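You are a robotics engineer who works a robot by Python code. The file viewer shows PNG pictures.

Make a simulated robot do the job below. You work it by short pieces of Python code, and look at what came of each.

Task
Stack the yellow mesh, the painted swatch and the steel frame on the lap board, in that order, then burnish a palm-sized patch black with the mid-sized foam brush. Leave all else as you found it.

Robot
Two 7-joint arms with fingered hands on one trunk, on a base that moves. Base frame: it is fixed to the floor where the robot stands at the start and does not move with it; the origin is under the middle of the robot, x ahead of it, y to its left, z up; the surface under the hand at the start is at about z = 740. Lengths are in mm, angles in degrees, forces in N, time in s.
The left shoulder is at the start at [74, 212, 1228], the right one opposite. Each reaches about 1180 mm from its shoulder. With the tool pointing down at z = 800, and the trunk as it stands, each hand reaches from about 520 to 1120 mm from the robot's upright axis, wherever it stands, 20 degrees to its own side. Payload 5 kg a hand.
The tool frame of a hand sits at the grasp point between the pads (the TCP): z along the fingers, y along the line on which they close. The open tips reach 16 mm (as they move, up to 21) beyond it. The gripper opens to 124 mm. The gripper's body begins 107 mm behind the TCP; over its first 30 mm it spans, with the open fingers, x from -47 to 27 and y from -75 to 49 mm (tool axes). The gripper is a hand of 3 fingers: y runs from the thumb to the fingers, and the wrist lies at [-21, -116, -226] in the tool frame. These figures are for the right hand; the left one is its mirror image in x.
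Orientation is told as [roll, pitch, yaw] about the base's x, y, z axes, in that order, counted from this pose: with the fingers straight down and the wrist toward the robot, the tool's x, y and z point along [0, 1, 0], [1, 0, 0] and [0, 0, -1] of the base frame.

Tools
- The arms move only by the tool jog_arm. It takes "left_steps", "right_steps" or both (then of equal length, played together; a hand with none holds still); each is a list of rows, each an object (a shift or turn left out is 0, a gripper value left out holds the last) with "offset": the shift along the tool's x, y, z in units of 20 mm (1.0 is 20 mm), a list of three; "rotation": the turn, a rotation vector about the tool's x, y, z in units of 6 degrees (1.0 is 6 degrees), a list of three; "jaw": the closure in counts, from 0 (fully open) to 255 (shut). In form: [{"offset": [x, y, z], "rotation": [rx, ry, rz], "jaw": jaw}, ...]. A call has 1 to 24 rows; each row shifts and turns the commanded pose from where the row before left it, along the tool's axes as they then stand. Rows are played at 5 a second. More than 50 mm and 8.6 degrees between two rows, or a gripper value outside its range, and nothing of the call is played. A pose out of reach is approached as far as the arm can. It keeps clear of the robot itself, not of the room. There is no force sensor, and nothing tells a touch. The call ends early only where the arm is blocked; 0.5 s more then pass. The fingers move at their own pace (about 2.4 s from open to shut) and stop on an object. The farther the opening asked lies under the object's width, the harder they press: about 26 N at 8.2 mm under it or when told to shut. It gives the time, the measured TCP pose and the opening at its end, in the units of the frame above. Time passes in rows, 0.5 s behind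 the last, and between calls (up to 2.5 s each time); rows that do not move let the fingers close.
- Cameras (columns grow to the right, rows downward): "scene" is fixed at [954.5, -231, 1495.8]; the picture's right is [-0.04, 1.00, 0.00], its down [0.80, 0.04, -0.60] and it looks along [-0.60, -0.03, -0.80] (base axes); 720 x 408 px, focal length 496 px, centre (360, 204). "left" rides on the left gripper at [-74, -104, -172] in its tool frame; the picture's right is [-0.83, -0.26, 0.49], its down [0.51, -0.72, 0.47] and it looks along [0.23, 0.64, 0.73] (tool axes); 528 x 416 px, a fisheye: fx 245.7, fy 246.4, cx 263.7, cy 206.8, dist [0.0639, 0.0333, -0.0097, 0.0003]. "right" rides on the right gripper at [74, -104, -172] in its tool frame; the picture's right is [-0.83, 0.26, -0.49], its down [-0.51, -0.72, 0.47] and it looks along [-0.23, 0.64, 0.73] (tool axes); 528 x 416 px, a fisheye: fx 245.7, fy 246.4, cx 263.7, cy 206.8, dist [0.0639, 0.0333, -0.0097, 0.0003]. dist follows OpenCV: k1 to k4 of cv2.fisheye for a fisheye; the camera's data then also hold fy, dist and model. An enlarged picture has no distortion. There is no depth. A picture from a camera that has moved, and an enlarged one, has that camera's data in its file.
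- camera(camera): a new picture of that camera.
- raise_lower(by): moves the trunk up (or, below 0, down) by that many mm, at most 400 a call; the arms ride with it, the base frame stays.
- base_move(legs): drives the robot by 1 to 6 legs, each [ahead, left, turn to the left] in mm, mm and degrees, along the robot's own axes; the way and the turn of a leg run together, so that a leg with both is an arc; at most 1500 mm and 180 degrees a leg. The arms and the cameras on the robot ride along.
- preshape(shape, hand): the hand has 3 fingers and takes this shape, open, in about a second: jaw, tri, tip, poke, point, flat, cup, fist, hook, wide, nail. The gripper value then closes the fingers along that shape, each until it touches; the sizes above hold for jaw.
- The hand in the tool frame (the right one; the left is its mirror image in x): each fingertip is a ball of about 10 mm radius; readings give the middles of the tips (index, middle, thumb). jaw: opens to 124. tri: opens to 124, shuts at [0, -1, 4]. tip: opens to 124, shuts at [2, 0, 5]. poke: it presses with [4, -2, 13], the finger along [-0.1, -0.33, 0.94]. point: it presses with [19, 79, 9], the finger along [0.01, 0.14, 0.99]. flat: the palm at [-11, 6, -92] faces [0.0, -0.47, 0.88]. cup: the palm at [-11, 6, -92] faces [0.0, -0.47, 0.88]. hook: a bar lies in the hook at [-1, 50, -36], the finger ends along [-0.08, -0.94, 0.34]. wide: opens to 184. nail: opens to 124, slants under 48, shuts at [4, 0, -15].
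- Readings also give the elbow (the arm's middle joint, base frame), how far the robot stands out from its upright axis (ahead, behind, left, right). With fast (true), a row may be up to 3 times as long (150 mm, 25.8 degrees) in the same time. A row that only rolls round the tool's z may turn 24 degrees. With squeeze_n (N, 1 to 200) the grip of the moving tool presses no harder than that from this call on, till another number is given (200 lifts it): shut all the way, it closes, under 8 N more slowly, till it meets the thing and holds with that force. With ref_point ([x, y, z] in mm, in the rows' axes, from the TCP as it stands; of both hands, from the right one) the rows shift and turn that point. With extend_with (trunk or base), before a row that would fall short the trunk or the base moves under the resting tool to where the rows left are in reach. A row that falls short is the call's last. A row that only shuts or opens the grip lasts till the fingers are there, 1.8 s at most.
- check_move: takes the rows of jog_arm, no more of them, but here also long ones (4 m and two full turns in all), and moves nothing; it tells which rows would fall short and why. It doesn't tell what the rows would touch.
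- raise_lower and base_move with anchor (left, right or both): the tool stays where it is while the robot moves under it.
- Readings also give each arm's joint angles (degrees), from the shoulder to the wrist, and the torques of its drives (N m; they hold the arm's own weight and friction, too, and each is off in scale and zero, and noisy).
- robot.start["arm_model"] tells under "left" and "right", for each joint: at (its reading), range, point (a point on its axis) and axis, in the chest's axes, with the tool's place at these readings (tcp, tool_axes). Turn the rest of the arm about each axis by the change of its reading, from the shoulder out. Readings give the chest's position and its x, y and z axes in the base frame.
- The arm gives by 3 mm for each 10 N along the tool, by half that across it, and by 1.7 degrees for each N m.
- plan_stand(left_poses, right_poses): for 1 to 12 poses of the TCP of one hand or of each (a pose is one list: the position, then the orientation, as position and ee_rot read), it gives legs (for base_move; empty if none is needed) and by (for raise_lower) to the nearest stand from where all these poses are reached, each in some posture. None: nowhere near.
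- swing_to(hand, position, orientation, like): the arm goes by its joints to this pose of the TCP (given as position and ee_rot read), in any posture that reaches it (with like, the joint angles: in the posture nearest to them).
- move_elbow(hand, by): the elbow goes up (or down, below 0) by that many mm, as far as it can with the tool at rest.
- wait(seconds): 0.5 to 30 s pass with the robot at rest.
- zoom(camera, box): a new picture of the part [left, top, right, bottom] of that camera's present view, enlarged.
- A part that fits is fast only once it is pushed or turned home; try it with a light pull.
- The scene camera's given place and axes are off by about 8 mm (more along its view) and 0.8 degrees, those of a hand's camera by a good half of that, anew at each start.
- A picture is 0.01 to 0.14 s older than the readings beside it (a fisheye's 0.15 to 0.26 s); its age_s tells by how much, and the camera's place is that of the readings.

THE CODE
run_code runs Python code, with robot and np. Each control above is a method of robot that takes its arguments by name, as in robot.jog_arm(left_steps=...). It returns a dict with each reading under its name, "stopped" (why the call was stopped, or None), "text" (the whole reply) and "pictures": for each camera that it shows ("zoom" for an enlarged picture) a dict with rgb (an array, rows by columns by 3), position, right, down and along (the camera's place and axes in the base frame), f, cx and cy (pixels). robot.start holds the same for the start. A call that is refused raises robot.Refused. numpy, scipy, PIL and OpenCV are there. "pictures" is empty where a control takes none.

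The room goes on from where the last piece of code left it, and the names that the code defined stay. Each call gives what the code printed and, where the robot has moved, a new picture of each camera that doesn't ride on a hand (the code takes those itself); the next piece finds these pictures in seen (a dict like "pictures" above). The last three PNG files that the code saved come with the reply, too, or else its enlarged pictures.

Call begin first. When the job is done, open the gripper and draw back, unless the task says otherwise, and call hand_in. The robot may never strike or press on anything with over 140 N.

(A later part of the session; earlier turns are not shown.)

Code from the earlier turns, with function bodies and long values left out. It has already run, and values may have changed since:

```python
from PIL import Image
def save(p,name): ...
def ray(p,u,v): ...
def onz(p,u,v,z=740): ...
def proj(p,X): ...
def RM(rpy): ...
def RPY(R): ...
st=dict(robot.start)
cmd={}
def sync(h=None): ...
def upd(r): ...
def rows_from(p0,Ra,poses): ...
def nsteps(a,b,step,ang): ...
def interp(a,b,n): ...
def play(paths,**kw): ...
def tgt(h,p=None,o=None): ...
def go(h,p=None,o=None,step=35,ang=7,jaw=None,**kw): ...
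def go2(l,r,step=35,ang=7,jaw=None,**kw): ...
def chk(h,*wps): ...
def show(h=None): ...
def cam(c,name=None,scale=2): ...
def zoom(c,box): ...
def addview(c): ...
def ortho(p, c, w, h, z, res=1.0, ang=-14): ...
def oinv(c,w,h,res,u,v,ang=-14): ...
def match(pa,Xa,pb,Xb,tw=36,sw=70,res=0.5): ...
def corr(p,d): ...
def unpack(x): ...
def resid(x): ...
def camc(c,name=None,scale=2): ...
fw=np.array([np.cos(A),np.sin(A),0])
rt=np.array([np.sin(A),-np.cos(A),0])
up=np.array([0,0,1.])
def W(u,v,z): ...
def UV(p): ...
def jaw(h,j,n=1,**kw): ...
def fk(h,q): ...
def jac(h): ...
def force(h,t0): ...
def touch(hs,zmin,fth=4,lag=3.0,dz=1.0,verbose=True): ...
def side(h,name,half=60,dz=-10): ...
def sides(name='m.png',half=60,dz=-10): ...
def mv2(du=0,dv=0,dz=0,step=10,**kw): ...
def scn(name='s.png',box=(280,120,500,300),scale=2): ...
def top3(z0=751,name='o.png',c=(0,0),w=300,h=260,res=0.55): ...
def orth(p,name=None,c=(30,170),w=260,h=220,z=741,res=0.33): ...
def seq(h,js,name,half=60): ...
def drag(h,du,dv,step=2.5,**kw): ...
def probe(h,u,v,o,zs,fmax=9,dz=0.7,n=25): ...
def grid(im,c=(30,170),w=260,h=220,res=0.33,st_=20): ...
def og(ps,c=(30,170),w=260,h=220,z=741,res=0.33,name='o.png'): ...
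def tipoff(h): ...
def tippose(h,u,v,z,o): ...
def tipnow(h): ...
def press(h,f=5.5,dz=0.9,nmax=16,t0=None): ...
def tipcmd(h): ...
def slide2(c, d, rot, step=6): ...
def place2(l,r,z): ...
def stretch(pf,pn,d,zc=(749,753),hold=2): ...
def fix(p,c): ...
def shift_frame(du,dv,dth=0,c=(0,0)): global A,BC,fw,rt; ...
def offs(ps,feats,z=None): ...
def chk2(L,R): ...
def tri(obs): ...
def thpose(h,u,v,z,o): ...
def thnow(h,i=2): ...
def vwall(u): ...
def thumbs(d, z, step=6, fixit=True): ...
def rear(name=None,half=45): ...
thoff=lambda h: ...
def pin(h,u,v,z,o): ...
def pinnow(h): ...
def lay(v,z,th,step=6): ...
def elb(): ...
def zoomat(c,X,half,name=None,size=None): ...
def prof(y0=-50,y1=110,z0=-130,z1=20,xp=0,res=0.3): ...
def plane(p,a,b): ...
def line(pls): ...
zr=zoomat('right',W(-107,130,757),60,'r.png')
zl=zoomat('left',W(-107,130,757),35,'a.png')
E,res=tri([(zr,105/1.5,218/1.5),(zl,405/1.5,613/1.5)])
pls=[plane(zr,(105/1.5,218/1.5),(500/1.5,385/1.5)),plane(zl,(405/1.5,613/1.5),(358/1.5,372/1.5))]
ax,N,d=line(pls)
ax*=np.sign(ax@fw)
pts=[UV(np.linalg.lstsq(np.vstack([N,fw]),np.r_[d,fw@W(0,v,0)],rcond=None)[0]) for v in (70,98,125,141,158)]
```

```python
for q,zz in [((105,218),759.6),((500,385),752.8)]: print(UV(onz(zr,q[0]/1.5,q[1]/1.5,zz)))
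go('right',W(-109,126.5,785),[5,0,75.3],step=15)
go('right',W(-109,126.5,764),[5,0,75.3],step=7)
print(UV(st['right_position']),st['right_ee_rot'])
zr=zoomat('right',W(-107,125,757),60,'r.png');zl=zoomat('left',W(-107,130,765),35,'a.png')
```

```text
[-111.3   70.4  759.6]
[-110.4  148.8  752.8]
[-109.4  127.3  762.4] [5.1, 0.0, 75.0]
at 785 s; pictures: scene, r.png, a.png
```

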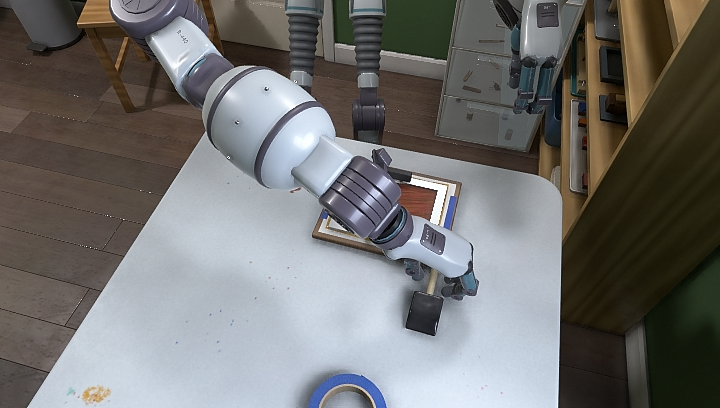

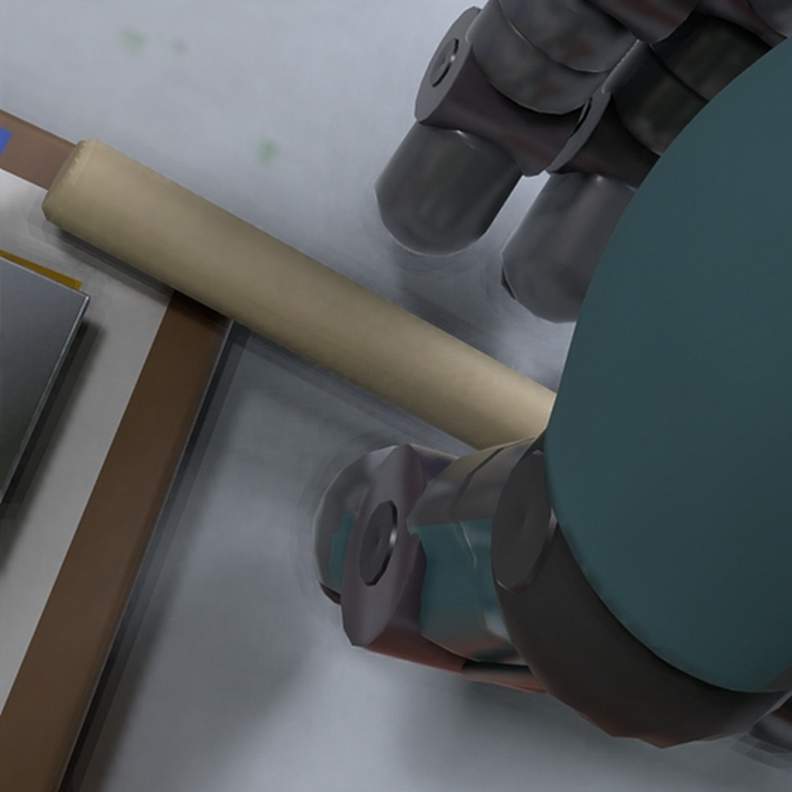

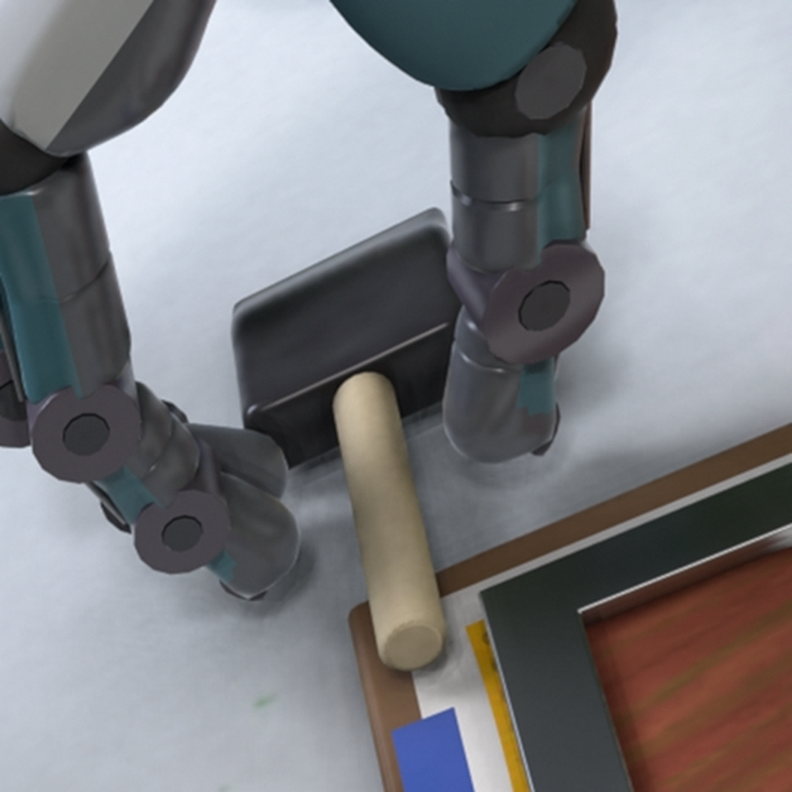

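```python
jaw('right',205,2);print(st['right_width'],st['right_fingertips'])
go('right',W(-109.5,126.5,762))
t0=touch('right',756,fth=3,lag=2.2,dz=1.0)
print(UV(st['right_position']),st['right_fingertips'])
zr=zoomat('right',W(-107,125,757),60,'r.png');zl=zoomat('left',W(-107,130,765),35,'a.png')
```

```text
26.2 [[8.6, 21.4, 5.2], [-14.7, 23.0, 4.8], [-0.2, -22.5, 2.8]]
 right cmd 761.0 z 761.4 lag 0.0 f [-0.7 -0.3  0.4] w 25.6 |
 right cmd 760.0 z 760.0 lag -0.4 f [-0.  -0.2  0.4] w 25.6 |
 right cmd 759.0 z 759.3 lag -0.1 f [ 1.   0.5 -0.9] w 25.6 |
 right cmd 758.0 z 758.3 lag -0.1 f [-1.  -0.4  0.5] w 25.6 |
 right cmd 757.0 z 756.5 lag -0.9 f [ 1.8  1.8 -0.4] w 25.6 |
 right cmd 756.0 z 756.7 lag 0.3 f [1.1 1.6 2.5] w 25.1 |
[-109.3  127.4  756.7] [[8.6, 21.4, 5.2], [-14.9, 21.8, 4.1], [-0.2, -22.5, 2.8]]
at 789 s; pictures: scene, r.png, a.png
```

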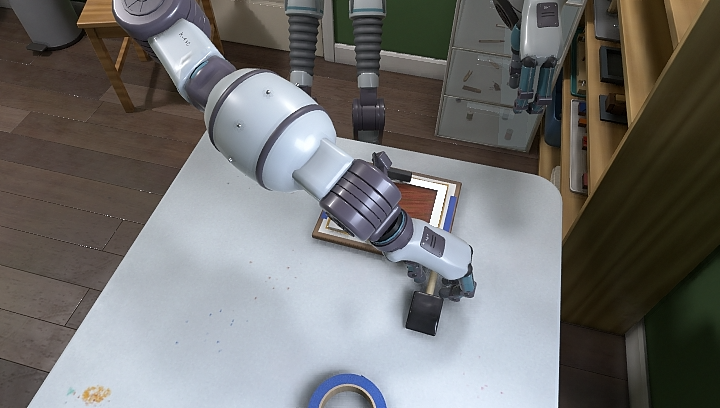

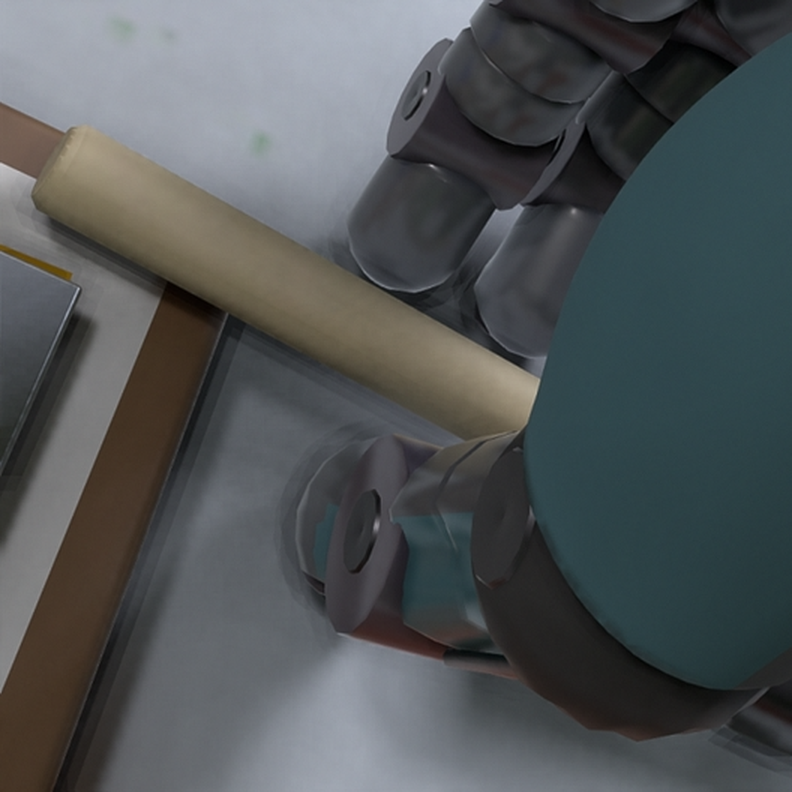

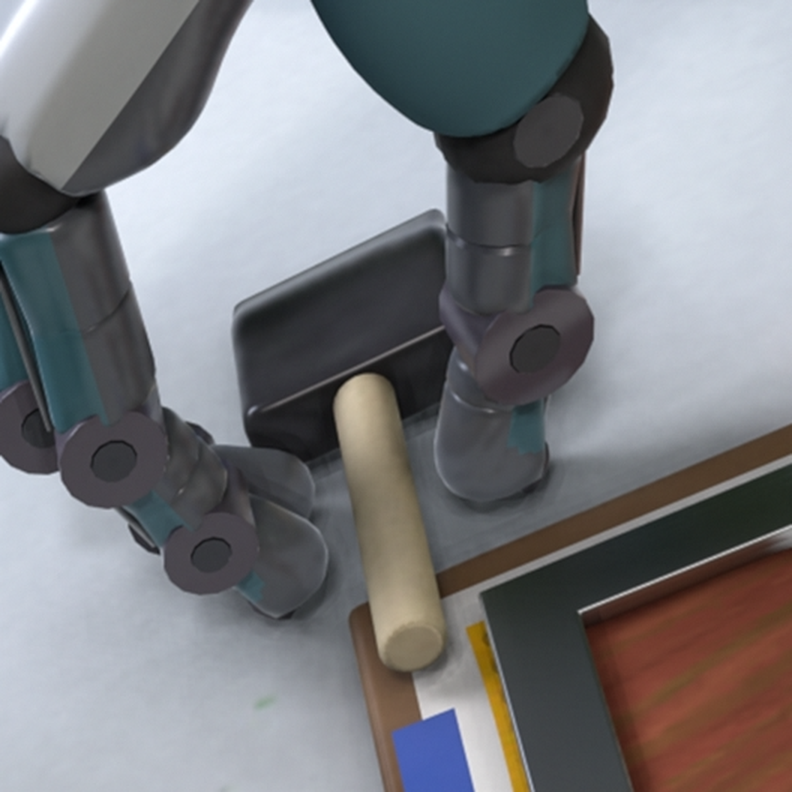

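```python
go('right',W(-109.5,126.5,758))
print(UV(st['right_position']))
jaw('right',255,1,squeeze_n=6);jaw('right',255,3)
print(st['right_width'],st['right_fingertips'])
zl=zoomat('left',W(-107,130,765),35,'a0.png')
jaw('right',255,4,squeeze_n=14)
print(st['right_width'],st['right_fingertips'])
zr=zoomat('right',W(-107,125,757),60,'r.png');zl=zoomat('left',W(-107,130,765),35,'a.png')
```

```text
[-111.3  127.5  757.2]
7.8 [[8.6, 12.0, 5.1], [-16.5, 11.3, 4.3], [-0.1, -15.9, 2.4]]
8.7 [[8.3, 11.1, 3.8], [-14.8, 10.9, 4.4], [-0.7, -14.8, 3.1]]
at 793 s; pictures: scene, a0.png, r.png, a.png
```

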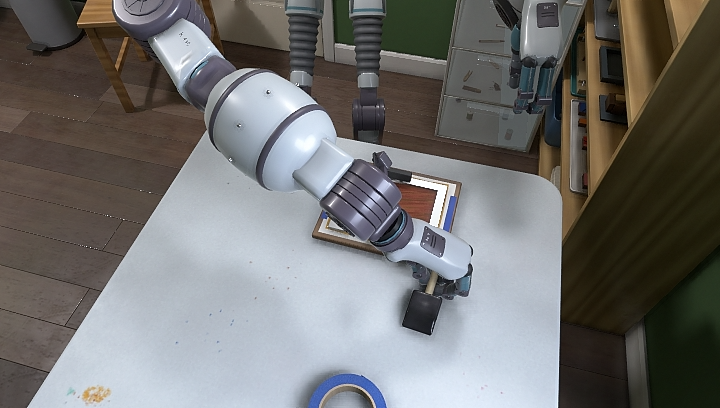

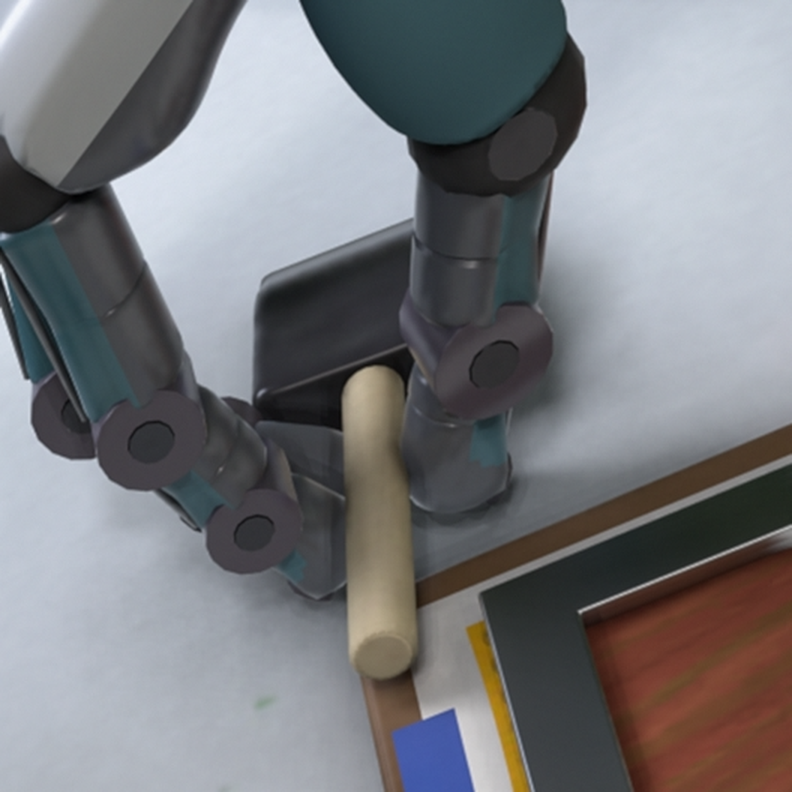

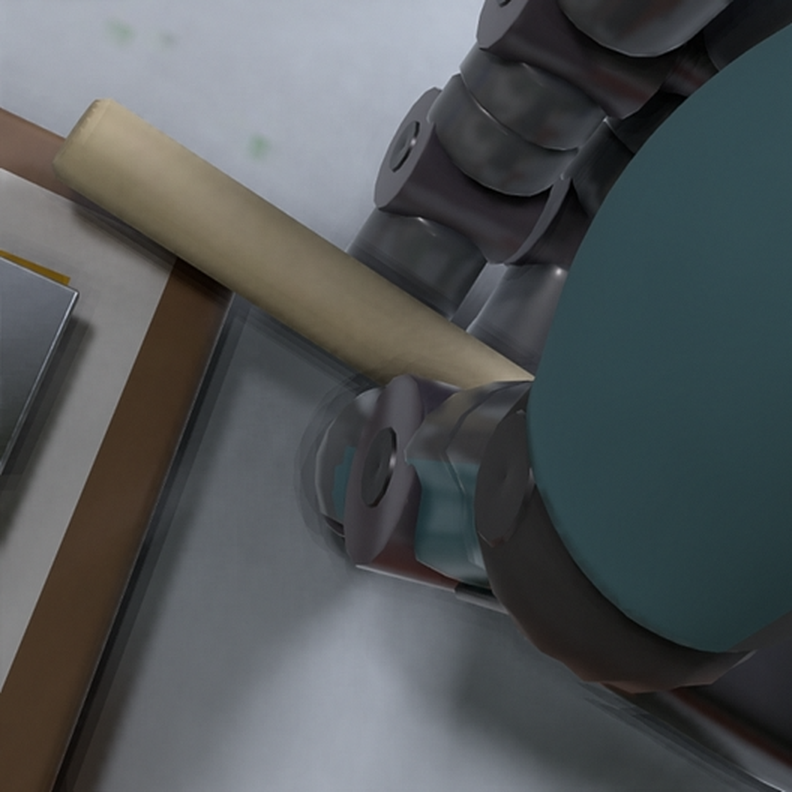

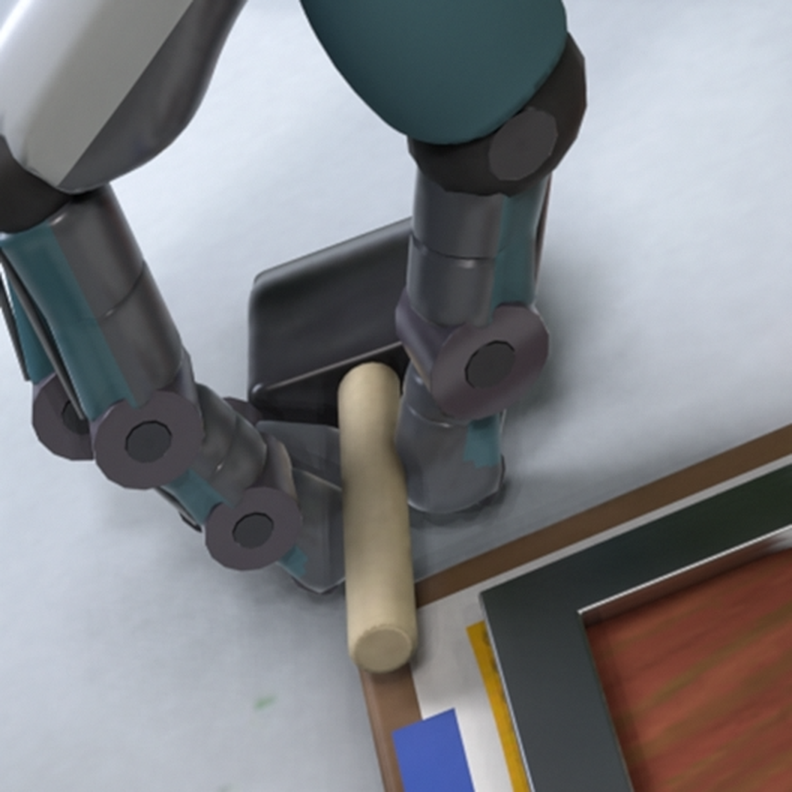

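```python
go('right',W(-109.5,126.5,760))
jaw('right',255,4,squeeze_n=20)
print(st['right_width'],st['right_fingertips'])
zl=zoomat('left',W(-107,130,765),35,'a0.png')
r=upd(robot.wait(seconds=2))
print(st['right_width'],st['right_fingertips'])
zr=zoomat('right',W(-107,125,757),60,'r.png');zl=zoomat('left',W(-107,130,765),35,'a.png')
```

```text
6.8 [[8.3, 11.1, 3.8], [-16.6, 10.1, 5.4], [-0.7, -14.8, 3.1]]
6.8 [[8.3, 11.1, 3.8], [-16.6, 10.1, 5.4], [-0.7, -14.8, 3.1]]
at 796 s; pictures: scene, a0.png, r.png, a.png
```

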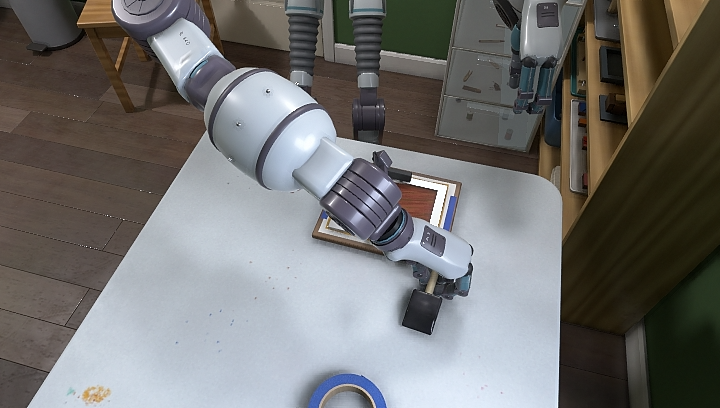

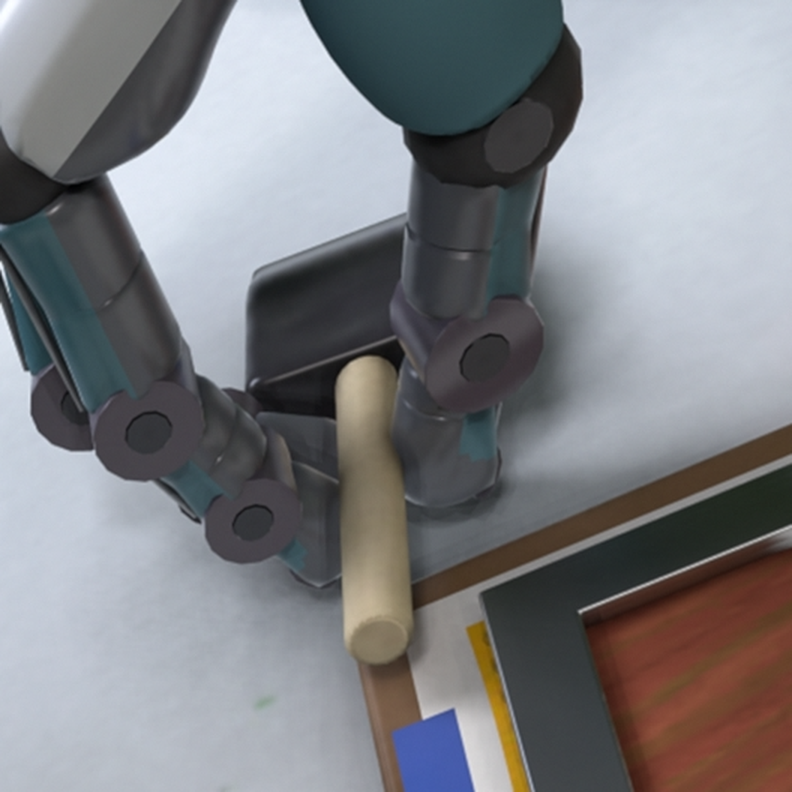

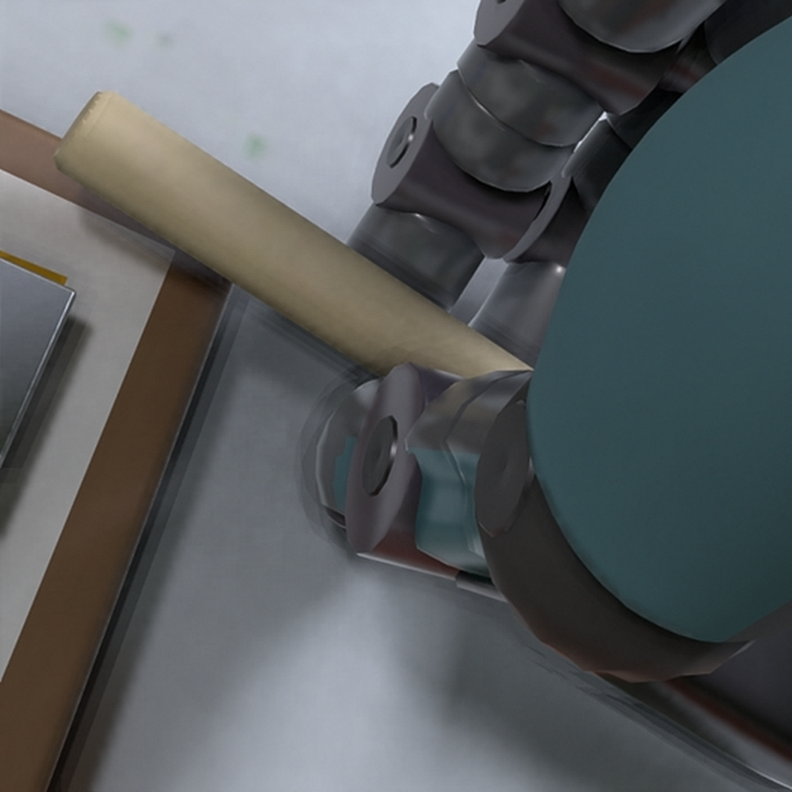

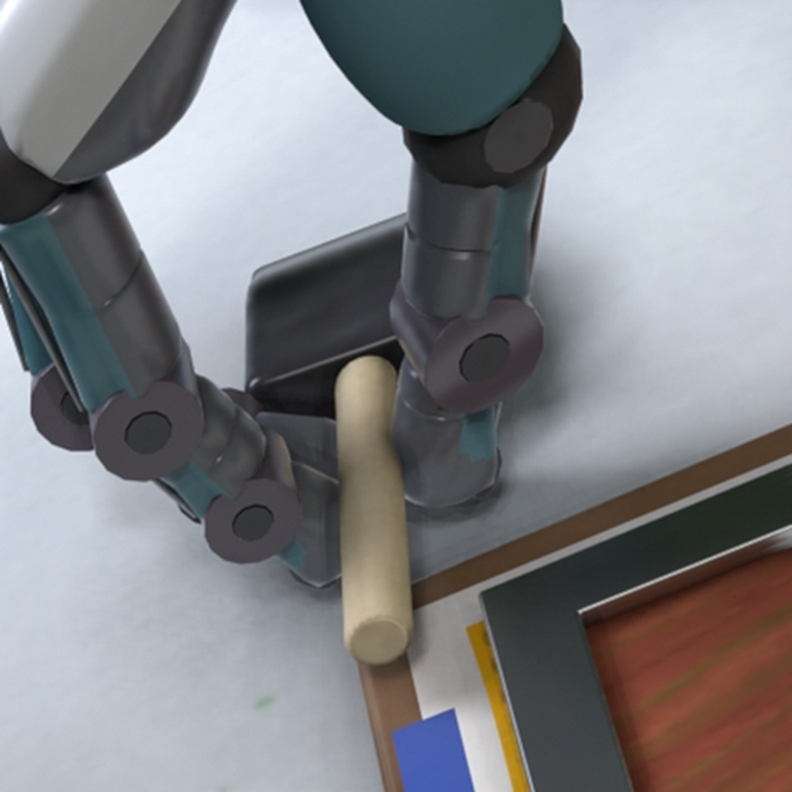

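```python
print(chk('right',(W(-109,127,830),[5,0,75]),(W(-80,100,850),[5,0,30]),(W(-60,60,850),[5,0,-9]),(W(-68,0,860),[45,0,-9]),(W(-120,-25,823),[45,0,-9]),(W(-10,-25,823),[45,0,-9]),(W(-10,25,823),[45,0,-9]),(W(-120,25,823),[45,0,-9])))
go('right',W(-109,127,790),step=10)
go('right',W(-109,127,830),step=20)
go('right',W(-80,100,850),[5,0,30],step=20,ang=6)
go('right',W(-60,60,850),[0,0,-9],step=20,ang=6)
show('right')
zs=scn('s.png',(300,150,500,300),2)
zl=zoomat('left',W(-10,60,850),55,'a.png');pr=camc('right','r.png')
```

```text
every row is in reach
right fingertips at the last pose, as now bent (base frame): [[458.0, -89.0, 826.0], [454.0, -105.0, 808.0], [431.0, -91.0, 821.0]]
right pos [464.2, -161.4, 850.8] rot [0.3, -0.1, -9.2] cmd [ 464.2 -161.9  850. ] [ 0.  0. -9.] w 7.2 
   q [101.5, 7.5, -89.3, 92.1, 36.5, -91.5, 93.9] elb [274.9, -601.6, 1088.3] tips [[8.3, 11.1, 3.8], [-15.3, 9.4, 5.6], [-0.7, -14.8, 3.1]]
at 802 s; pictures: scene, s.png, a.png, r.png
```

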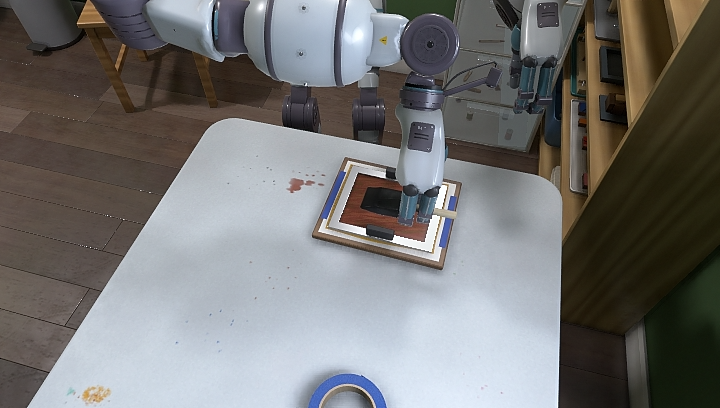

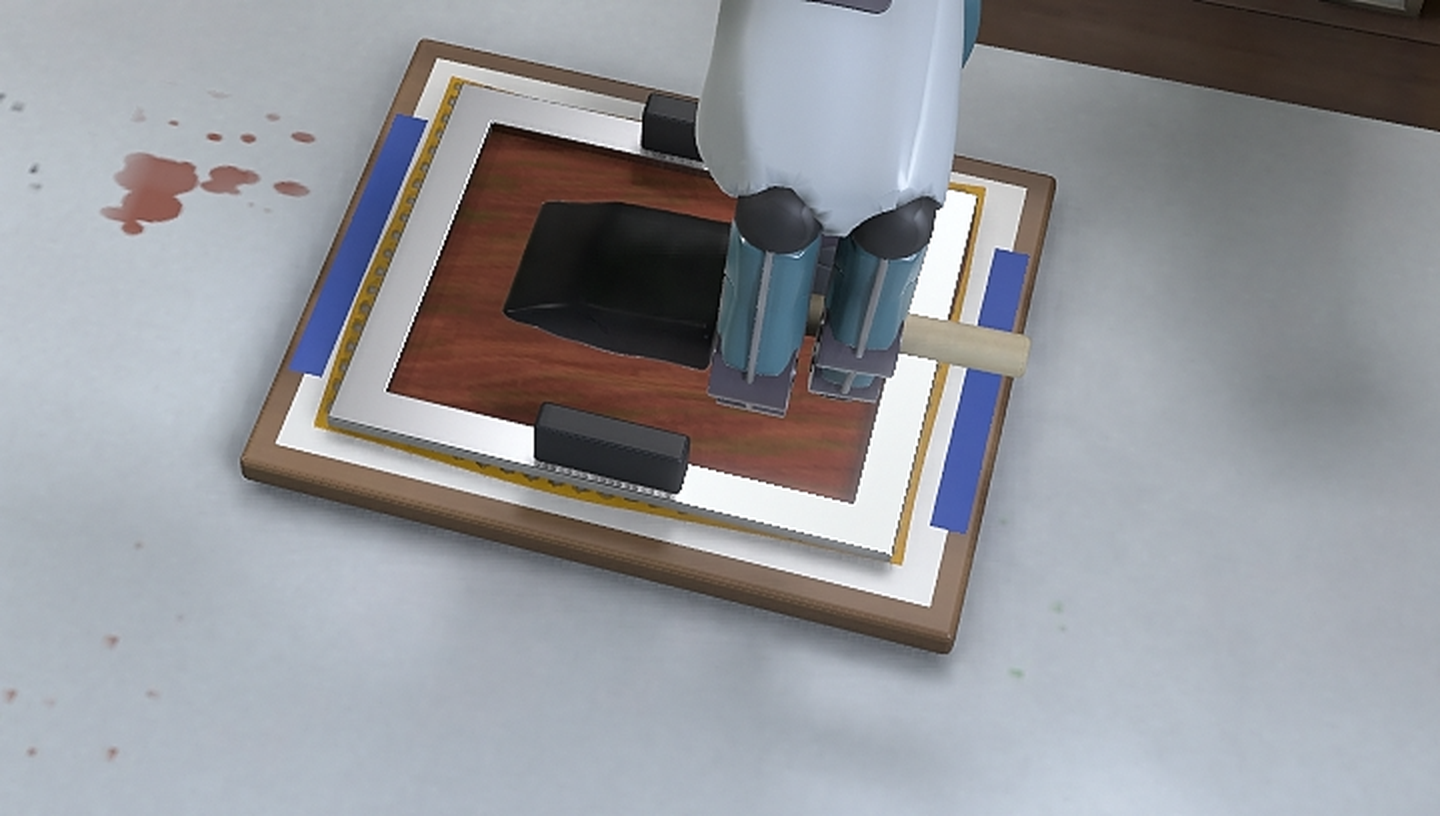

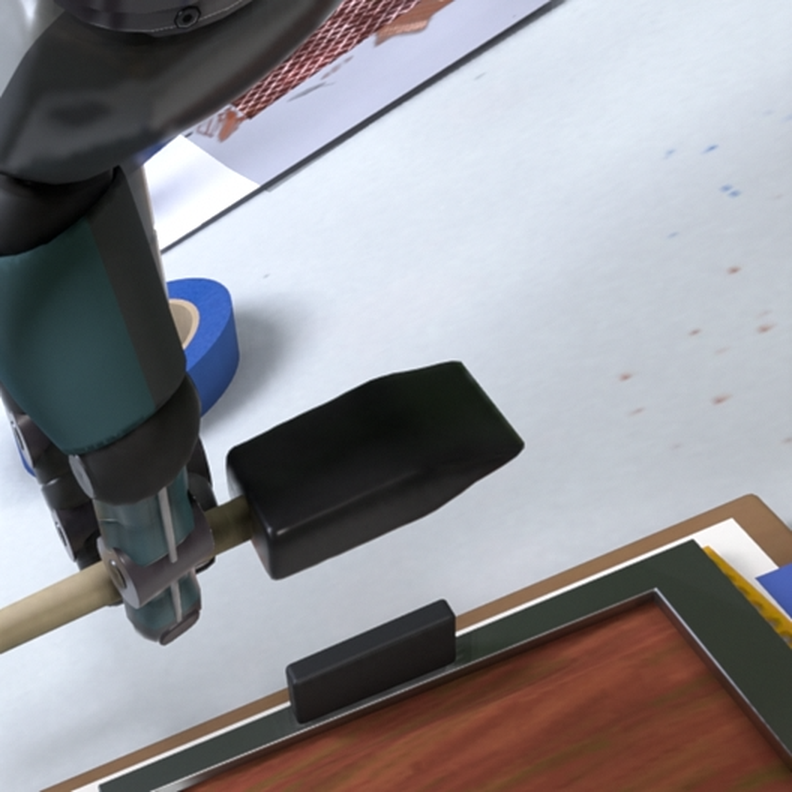

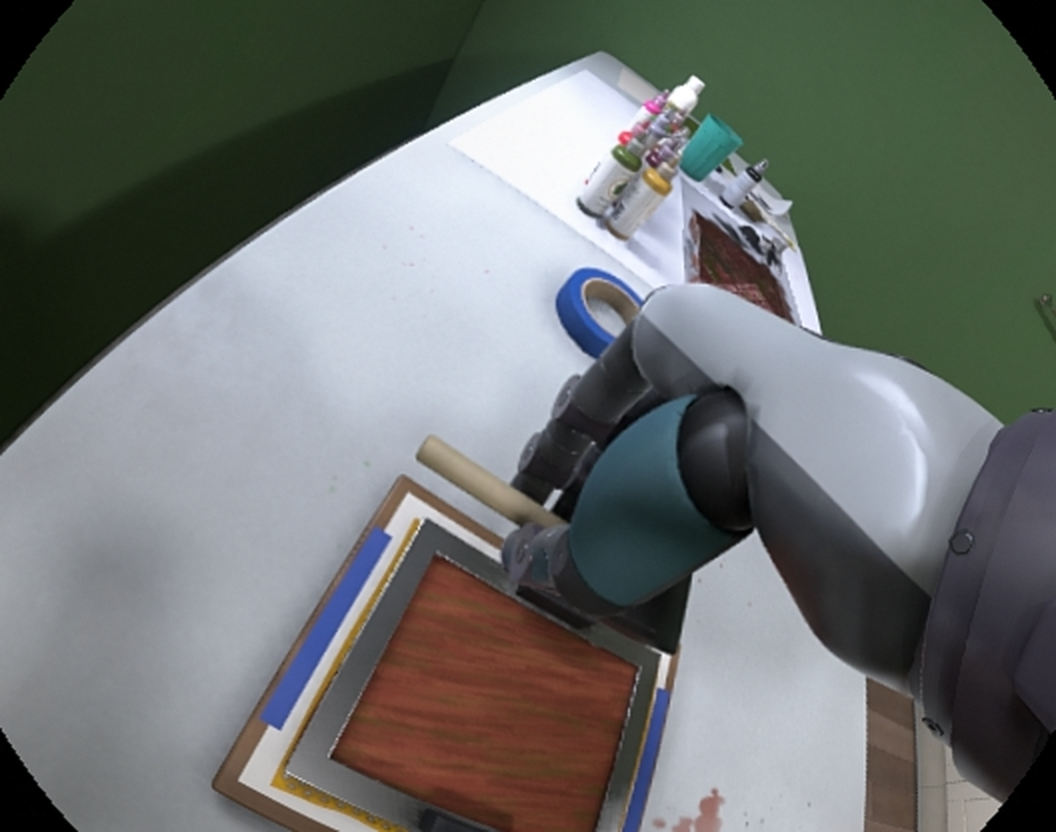

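```python
def totool(X,h='right'): return RM(st[h+'_ee_rot']).T@(np.array(X)-np.array(st[h+'_position']))
A,ra=tri([(zs,503/2,311/2),(zl,460/1.5,364/1.5)]);B,rb=tri([(zs,542/2,206/2),(zl,524/1.5,444/1.5)])
E,re_=tri([(zs,1027/2,357/2),(pr,425/2,450/2)])
for n,X,r in (('far',A,ra),('near',B,rb),('end',E,re_)): print(n,UV(X),totool(X),r)
tA,tB,tE=totool(A),totool(B),totool(E)
tipT=(tA+tB)/2;bx=(tipT-tE)/np.linalg.norm(tipT-tE);by=(tA-tB)/np.linalg.norm(tA-tB)
print(tipT,np.linalg.norm(tipT-tE),np.linalg.norm(tA-tB),(bx*100),(by*100),bx@by)
```

```text
far [ 31.1  85.5 846.3] [-93.4  17.9   4. ] [0.9, 0.9]
near [ 32.2  40.7 843.6] [-90.8 -26.9   6.6] [1.3, 1.3]
end [-120.1   61.1  850. ] [59.3  6.3  1.1] [3.4, 3.4]
[-92.1  -4.5   5.3] 151.88883634457116 44.92112670699408 [-99.7  -7.1   2.8] [-5.9 99.6 -5.9] -0.013068592765601858
at 802 s; pictures: none, as the robot has not moved
```

```python
def setbrush(tip,ax,edge):
    global tipT,BT
    ax=ax/np.linalg.norm(ax);e=edge-ax*(edge@ax);e/=np.linalg.norm(e)
    tipT=np.array(tip,float);BT=np.stack([ax,e,np.cross(ax,e)],1)
setbrush(tipT+1.0*bx,bx,by)
def bpose(u,v,z,a=45):
    a=np.radians(a);ax=np.cos(a)*rt-np.sin(a)*up
    Bw=np.stack([ax,fw,np.cross(ax,fw)],1);R=Bw@BT.T
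    return W(u,v,z)-R@tipT,R
def btip(): return UV(np.array(st['right_position'])+RM(st['right_ee_rot'])@tipT)
def bgo(u,v,z,a=45,step=20,ang=6,**kw):
    b=bpose(u,v,z,a);return play({'right':interp(cmd['right'],b,nsteps(cmd['right'],b,step,ang))},**kw)
p,R=bpose(0,2,800);print(UV(p),RPY(R))
print(robot.check_move(right_steps=rows_from(*cmd['right'],[bpose(0,2,800),bpose(-50,-22,754),bpose(50,-22,754),bpose(50,27,754),bpose(-50,27,754),bpose(-50,-22,754,65),bpose(50,-22,754,65),bpose(50,27,754,65)]))['text'])
bgo(0,2,800);bgo(0,2,772,step=10)
show('right');print(btip())
zs=scn('s.png',(300,150,500,300),2)
zl=zoomat('left',W(-10,0,780),55,'a.png')
```

```text
[-63.9   0.1 868. ] [43.5 -0.4 -8.7]
every row is in reach
right fingertips at the last pose, as now bent (base frame): [[425.0, -219.0, 845.0], [424.0, -229.0, 824.0], [399.0, -220.0, 837.0]]
right pos [407.9, -143.9, 839.9] rot [43.5, -0.3, -8.6] cmd [ 407.1 -143.6  840. ] [43.5 -0.4 -8.7] w 7.2 
   q [82.9, 23.2, -81.9, 110.3, 12.2, -61.4, 117.6] elb [187.1, -730.7, 970.9] tips [[8.3, 11.1, 3.8], [-15.3, 9.4, 5.6], [-0.7, -14.8, 3.1]]
[  0.1   2.8 771.9]
at 806 s; pictures: scene, s.png, a.png
```

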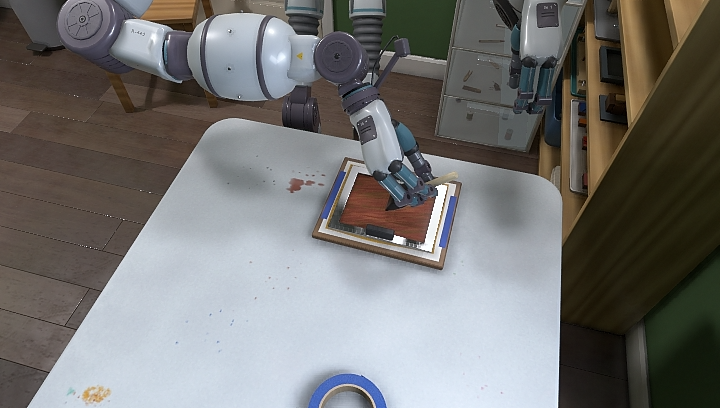

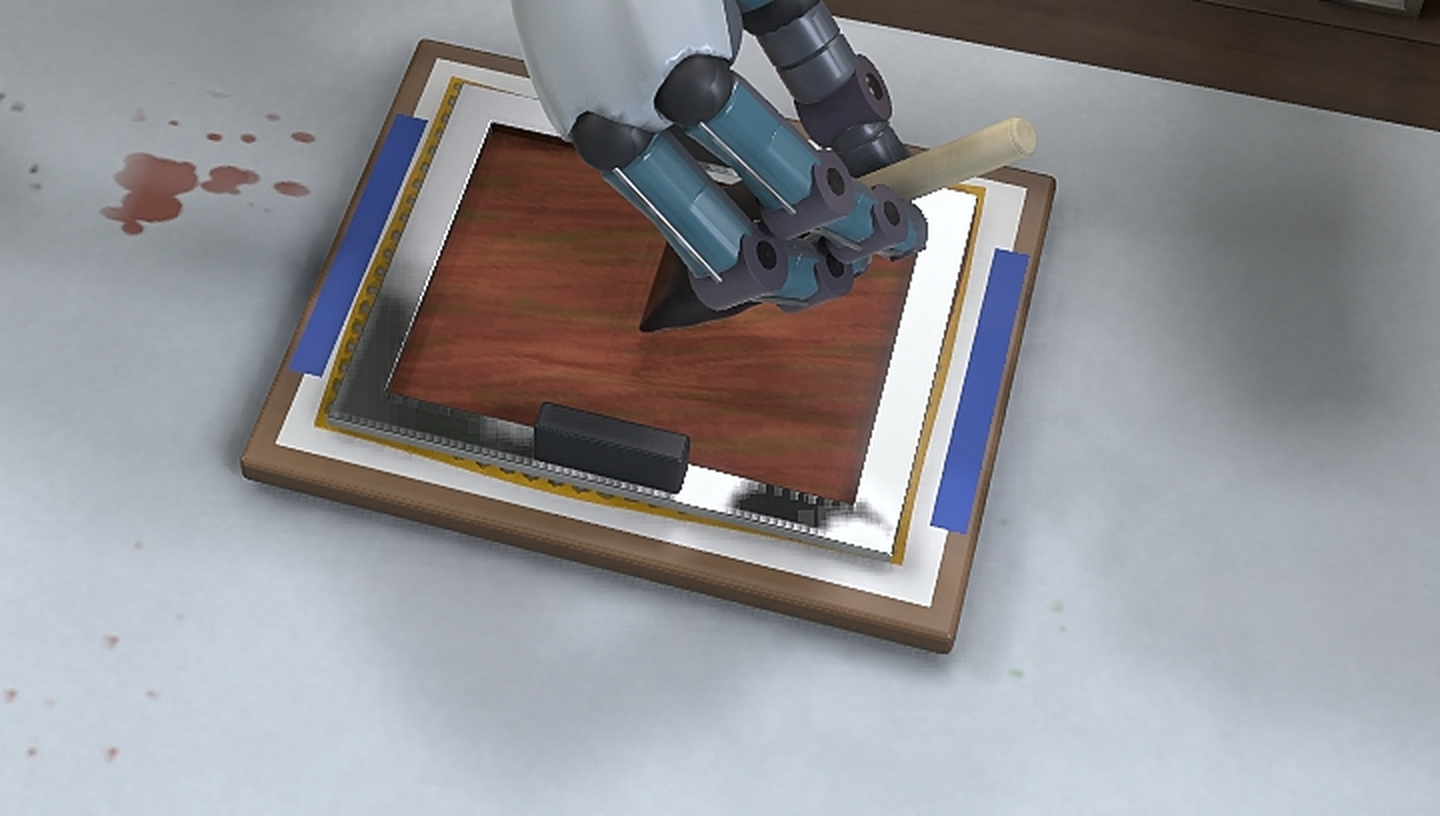

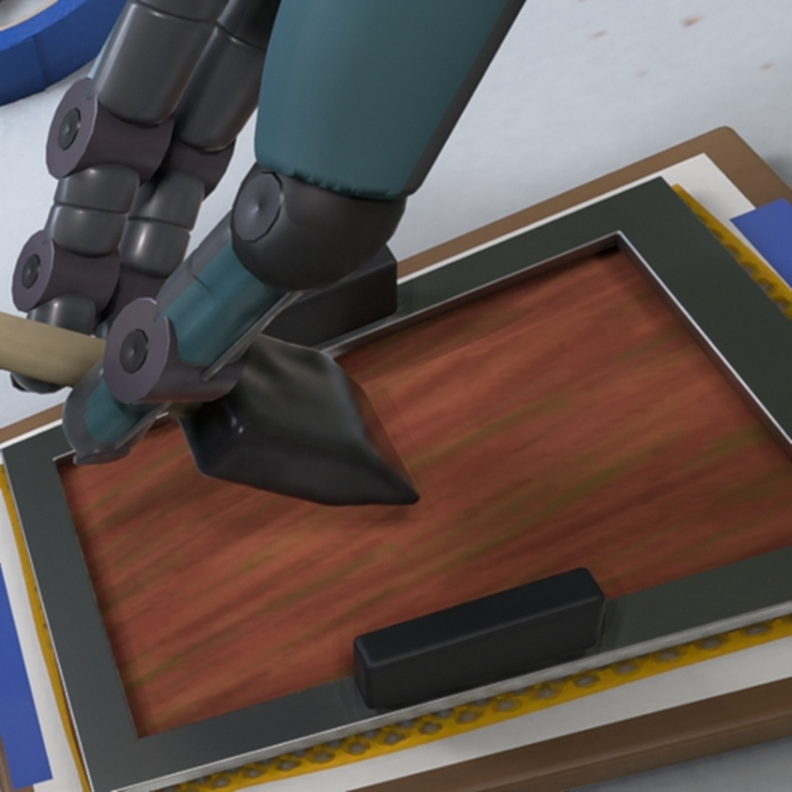

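```python
bgo(0,2,764,step=4)
t0=np.array(st['right_joint torques'])
ims=[]
def look(u=0,half=22):
    return zoomat('left',W(u-8,-5,760),half)
for z in (763,761,759,757,755.5,754):
    bgo(0,2,z)
    zl=look();ims.append(zl['rgb'])
    q=proj(zl,W(*btip())-22.5*fw)[0]
    print(z,btip(),force('right',t0),'pred near corner px',q,st['right_width'])
Image.fromarray(np.vstack([np.hstack(ims[:3]),np.hstack(ims[3:])])).save('a.png')
```

```text
763 [  1.5   2.2 761.4] [-1.1 -1.9  0.2] pred near corner px [339.6 306.8] 7.2
761 [  0.9   2.6 759.8] [ 0.5  1.2 -0.4] pred near corner px [334.9 313.1] 7.2
759 [  0.1   2.2 758.4] [-0.5 -1.1  0.1] pred near corner px [329.5 322.4] 7.2
757 [  1.5   2.6 755.6] [-0.6 -0.6 -0.5] pred near corner px [338.4 329.2] 7.4
755.5 [  0.1   2.4 753.6] [-0.8 -1.4  0.4] pred near corner px [329.1 340.9] 0.0
754 [  0.4   2.9 752.7] [ 0.4 -0.  -0.3] pred near corner px [330.  341.9] 0.0
at 810 s; pictures: scene, a.png
```

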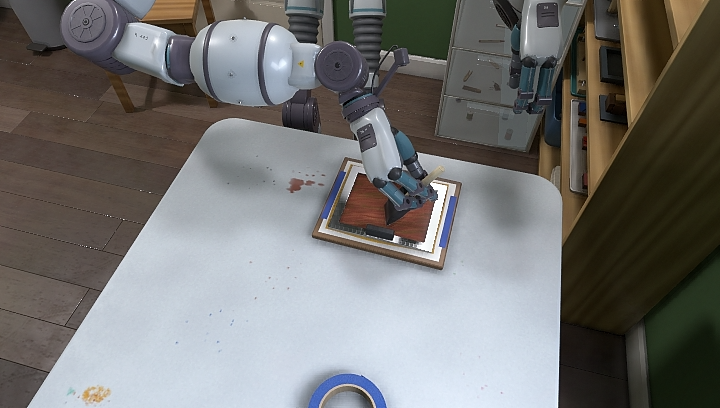

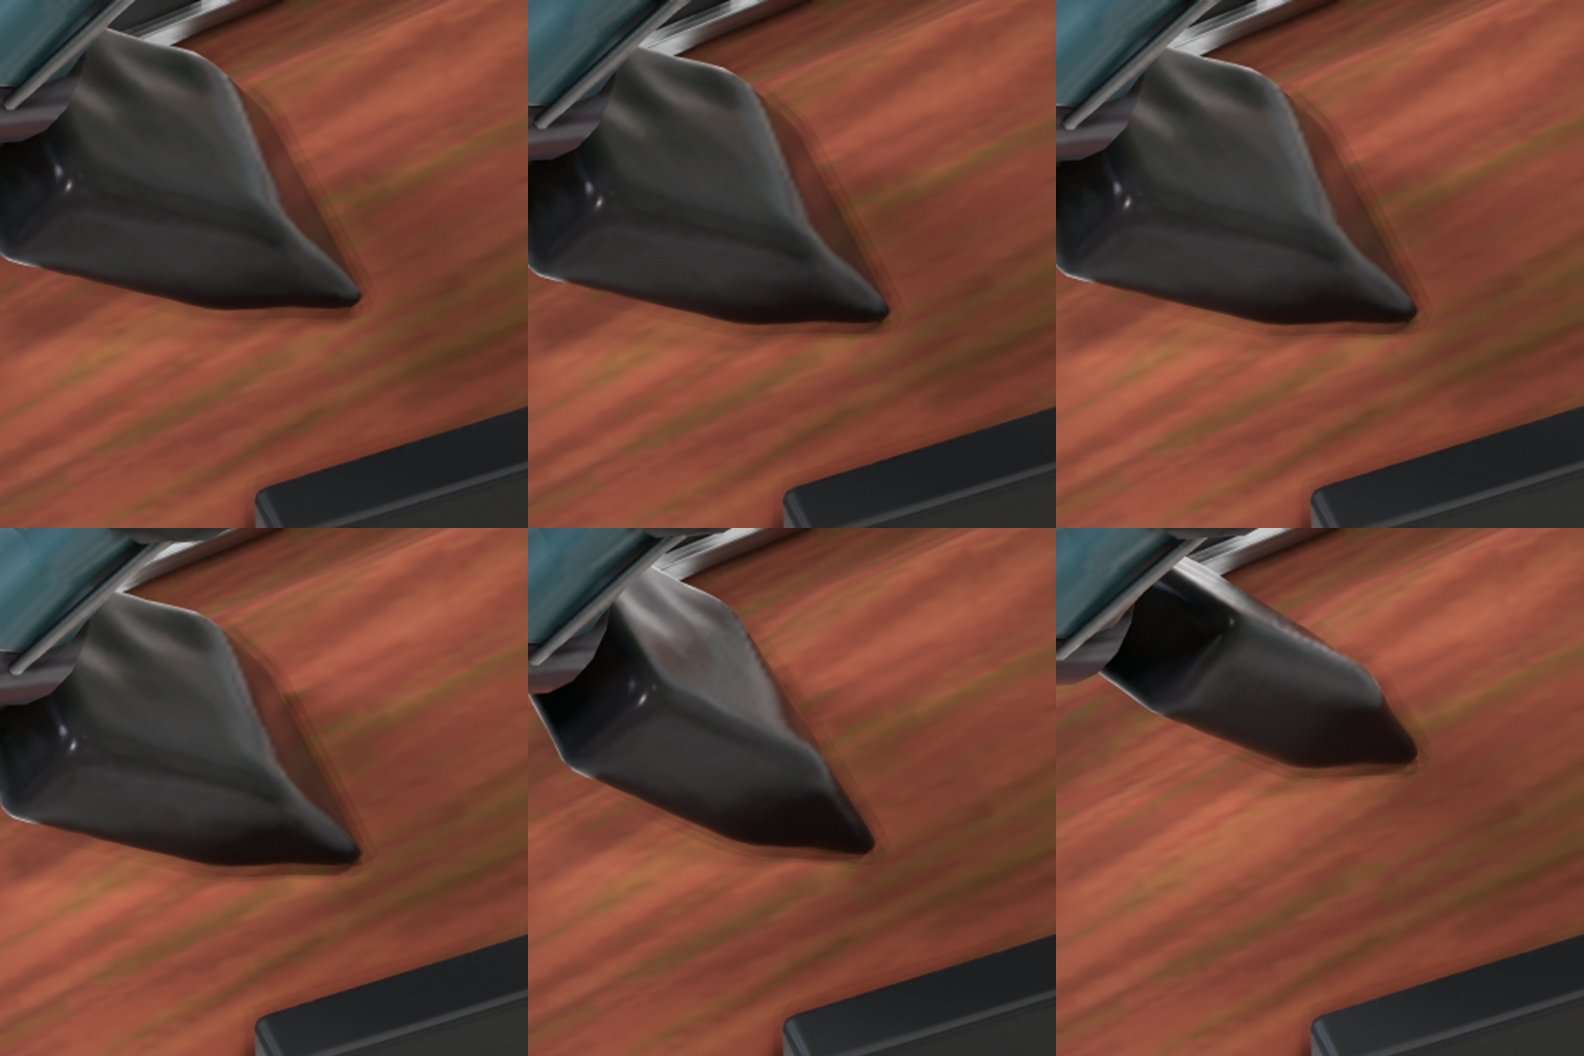

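```python
show('right')
zs=scn('s.png',(340,150,480,255),2)
zl=zoomat('left',W(-45,0,805),55,'a.png');zr=zoomat('right',np.array(st['right_position']),80,'r.png')
```

```text
right pos [407.9, -144.2, 820.7] rot [43.5, -0.3, -8.6] cmd [ 407.1 -143.6  822. ] [43.5 -0.4 -8.7] w 0.0 
   q [81.9, 23.1, -82.6, 109.0, 10.7, -60.0, 118.0] elb [182.5, -730.5, 965.8] tips [[8.8, 4.8, 5.2], [-15.1, 2.8, 3.7], [-1.0, -7.9, 2.6]]
at 810 s; pictures: s.png, a.png, r.png
```

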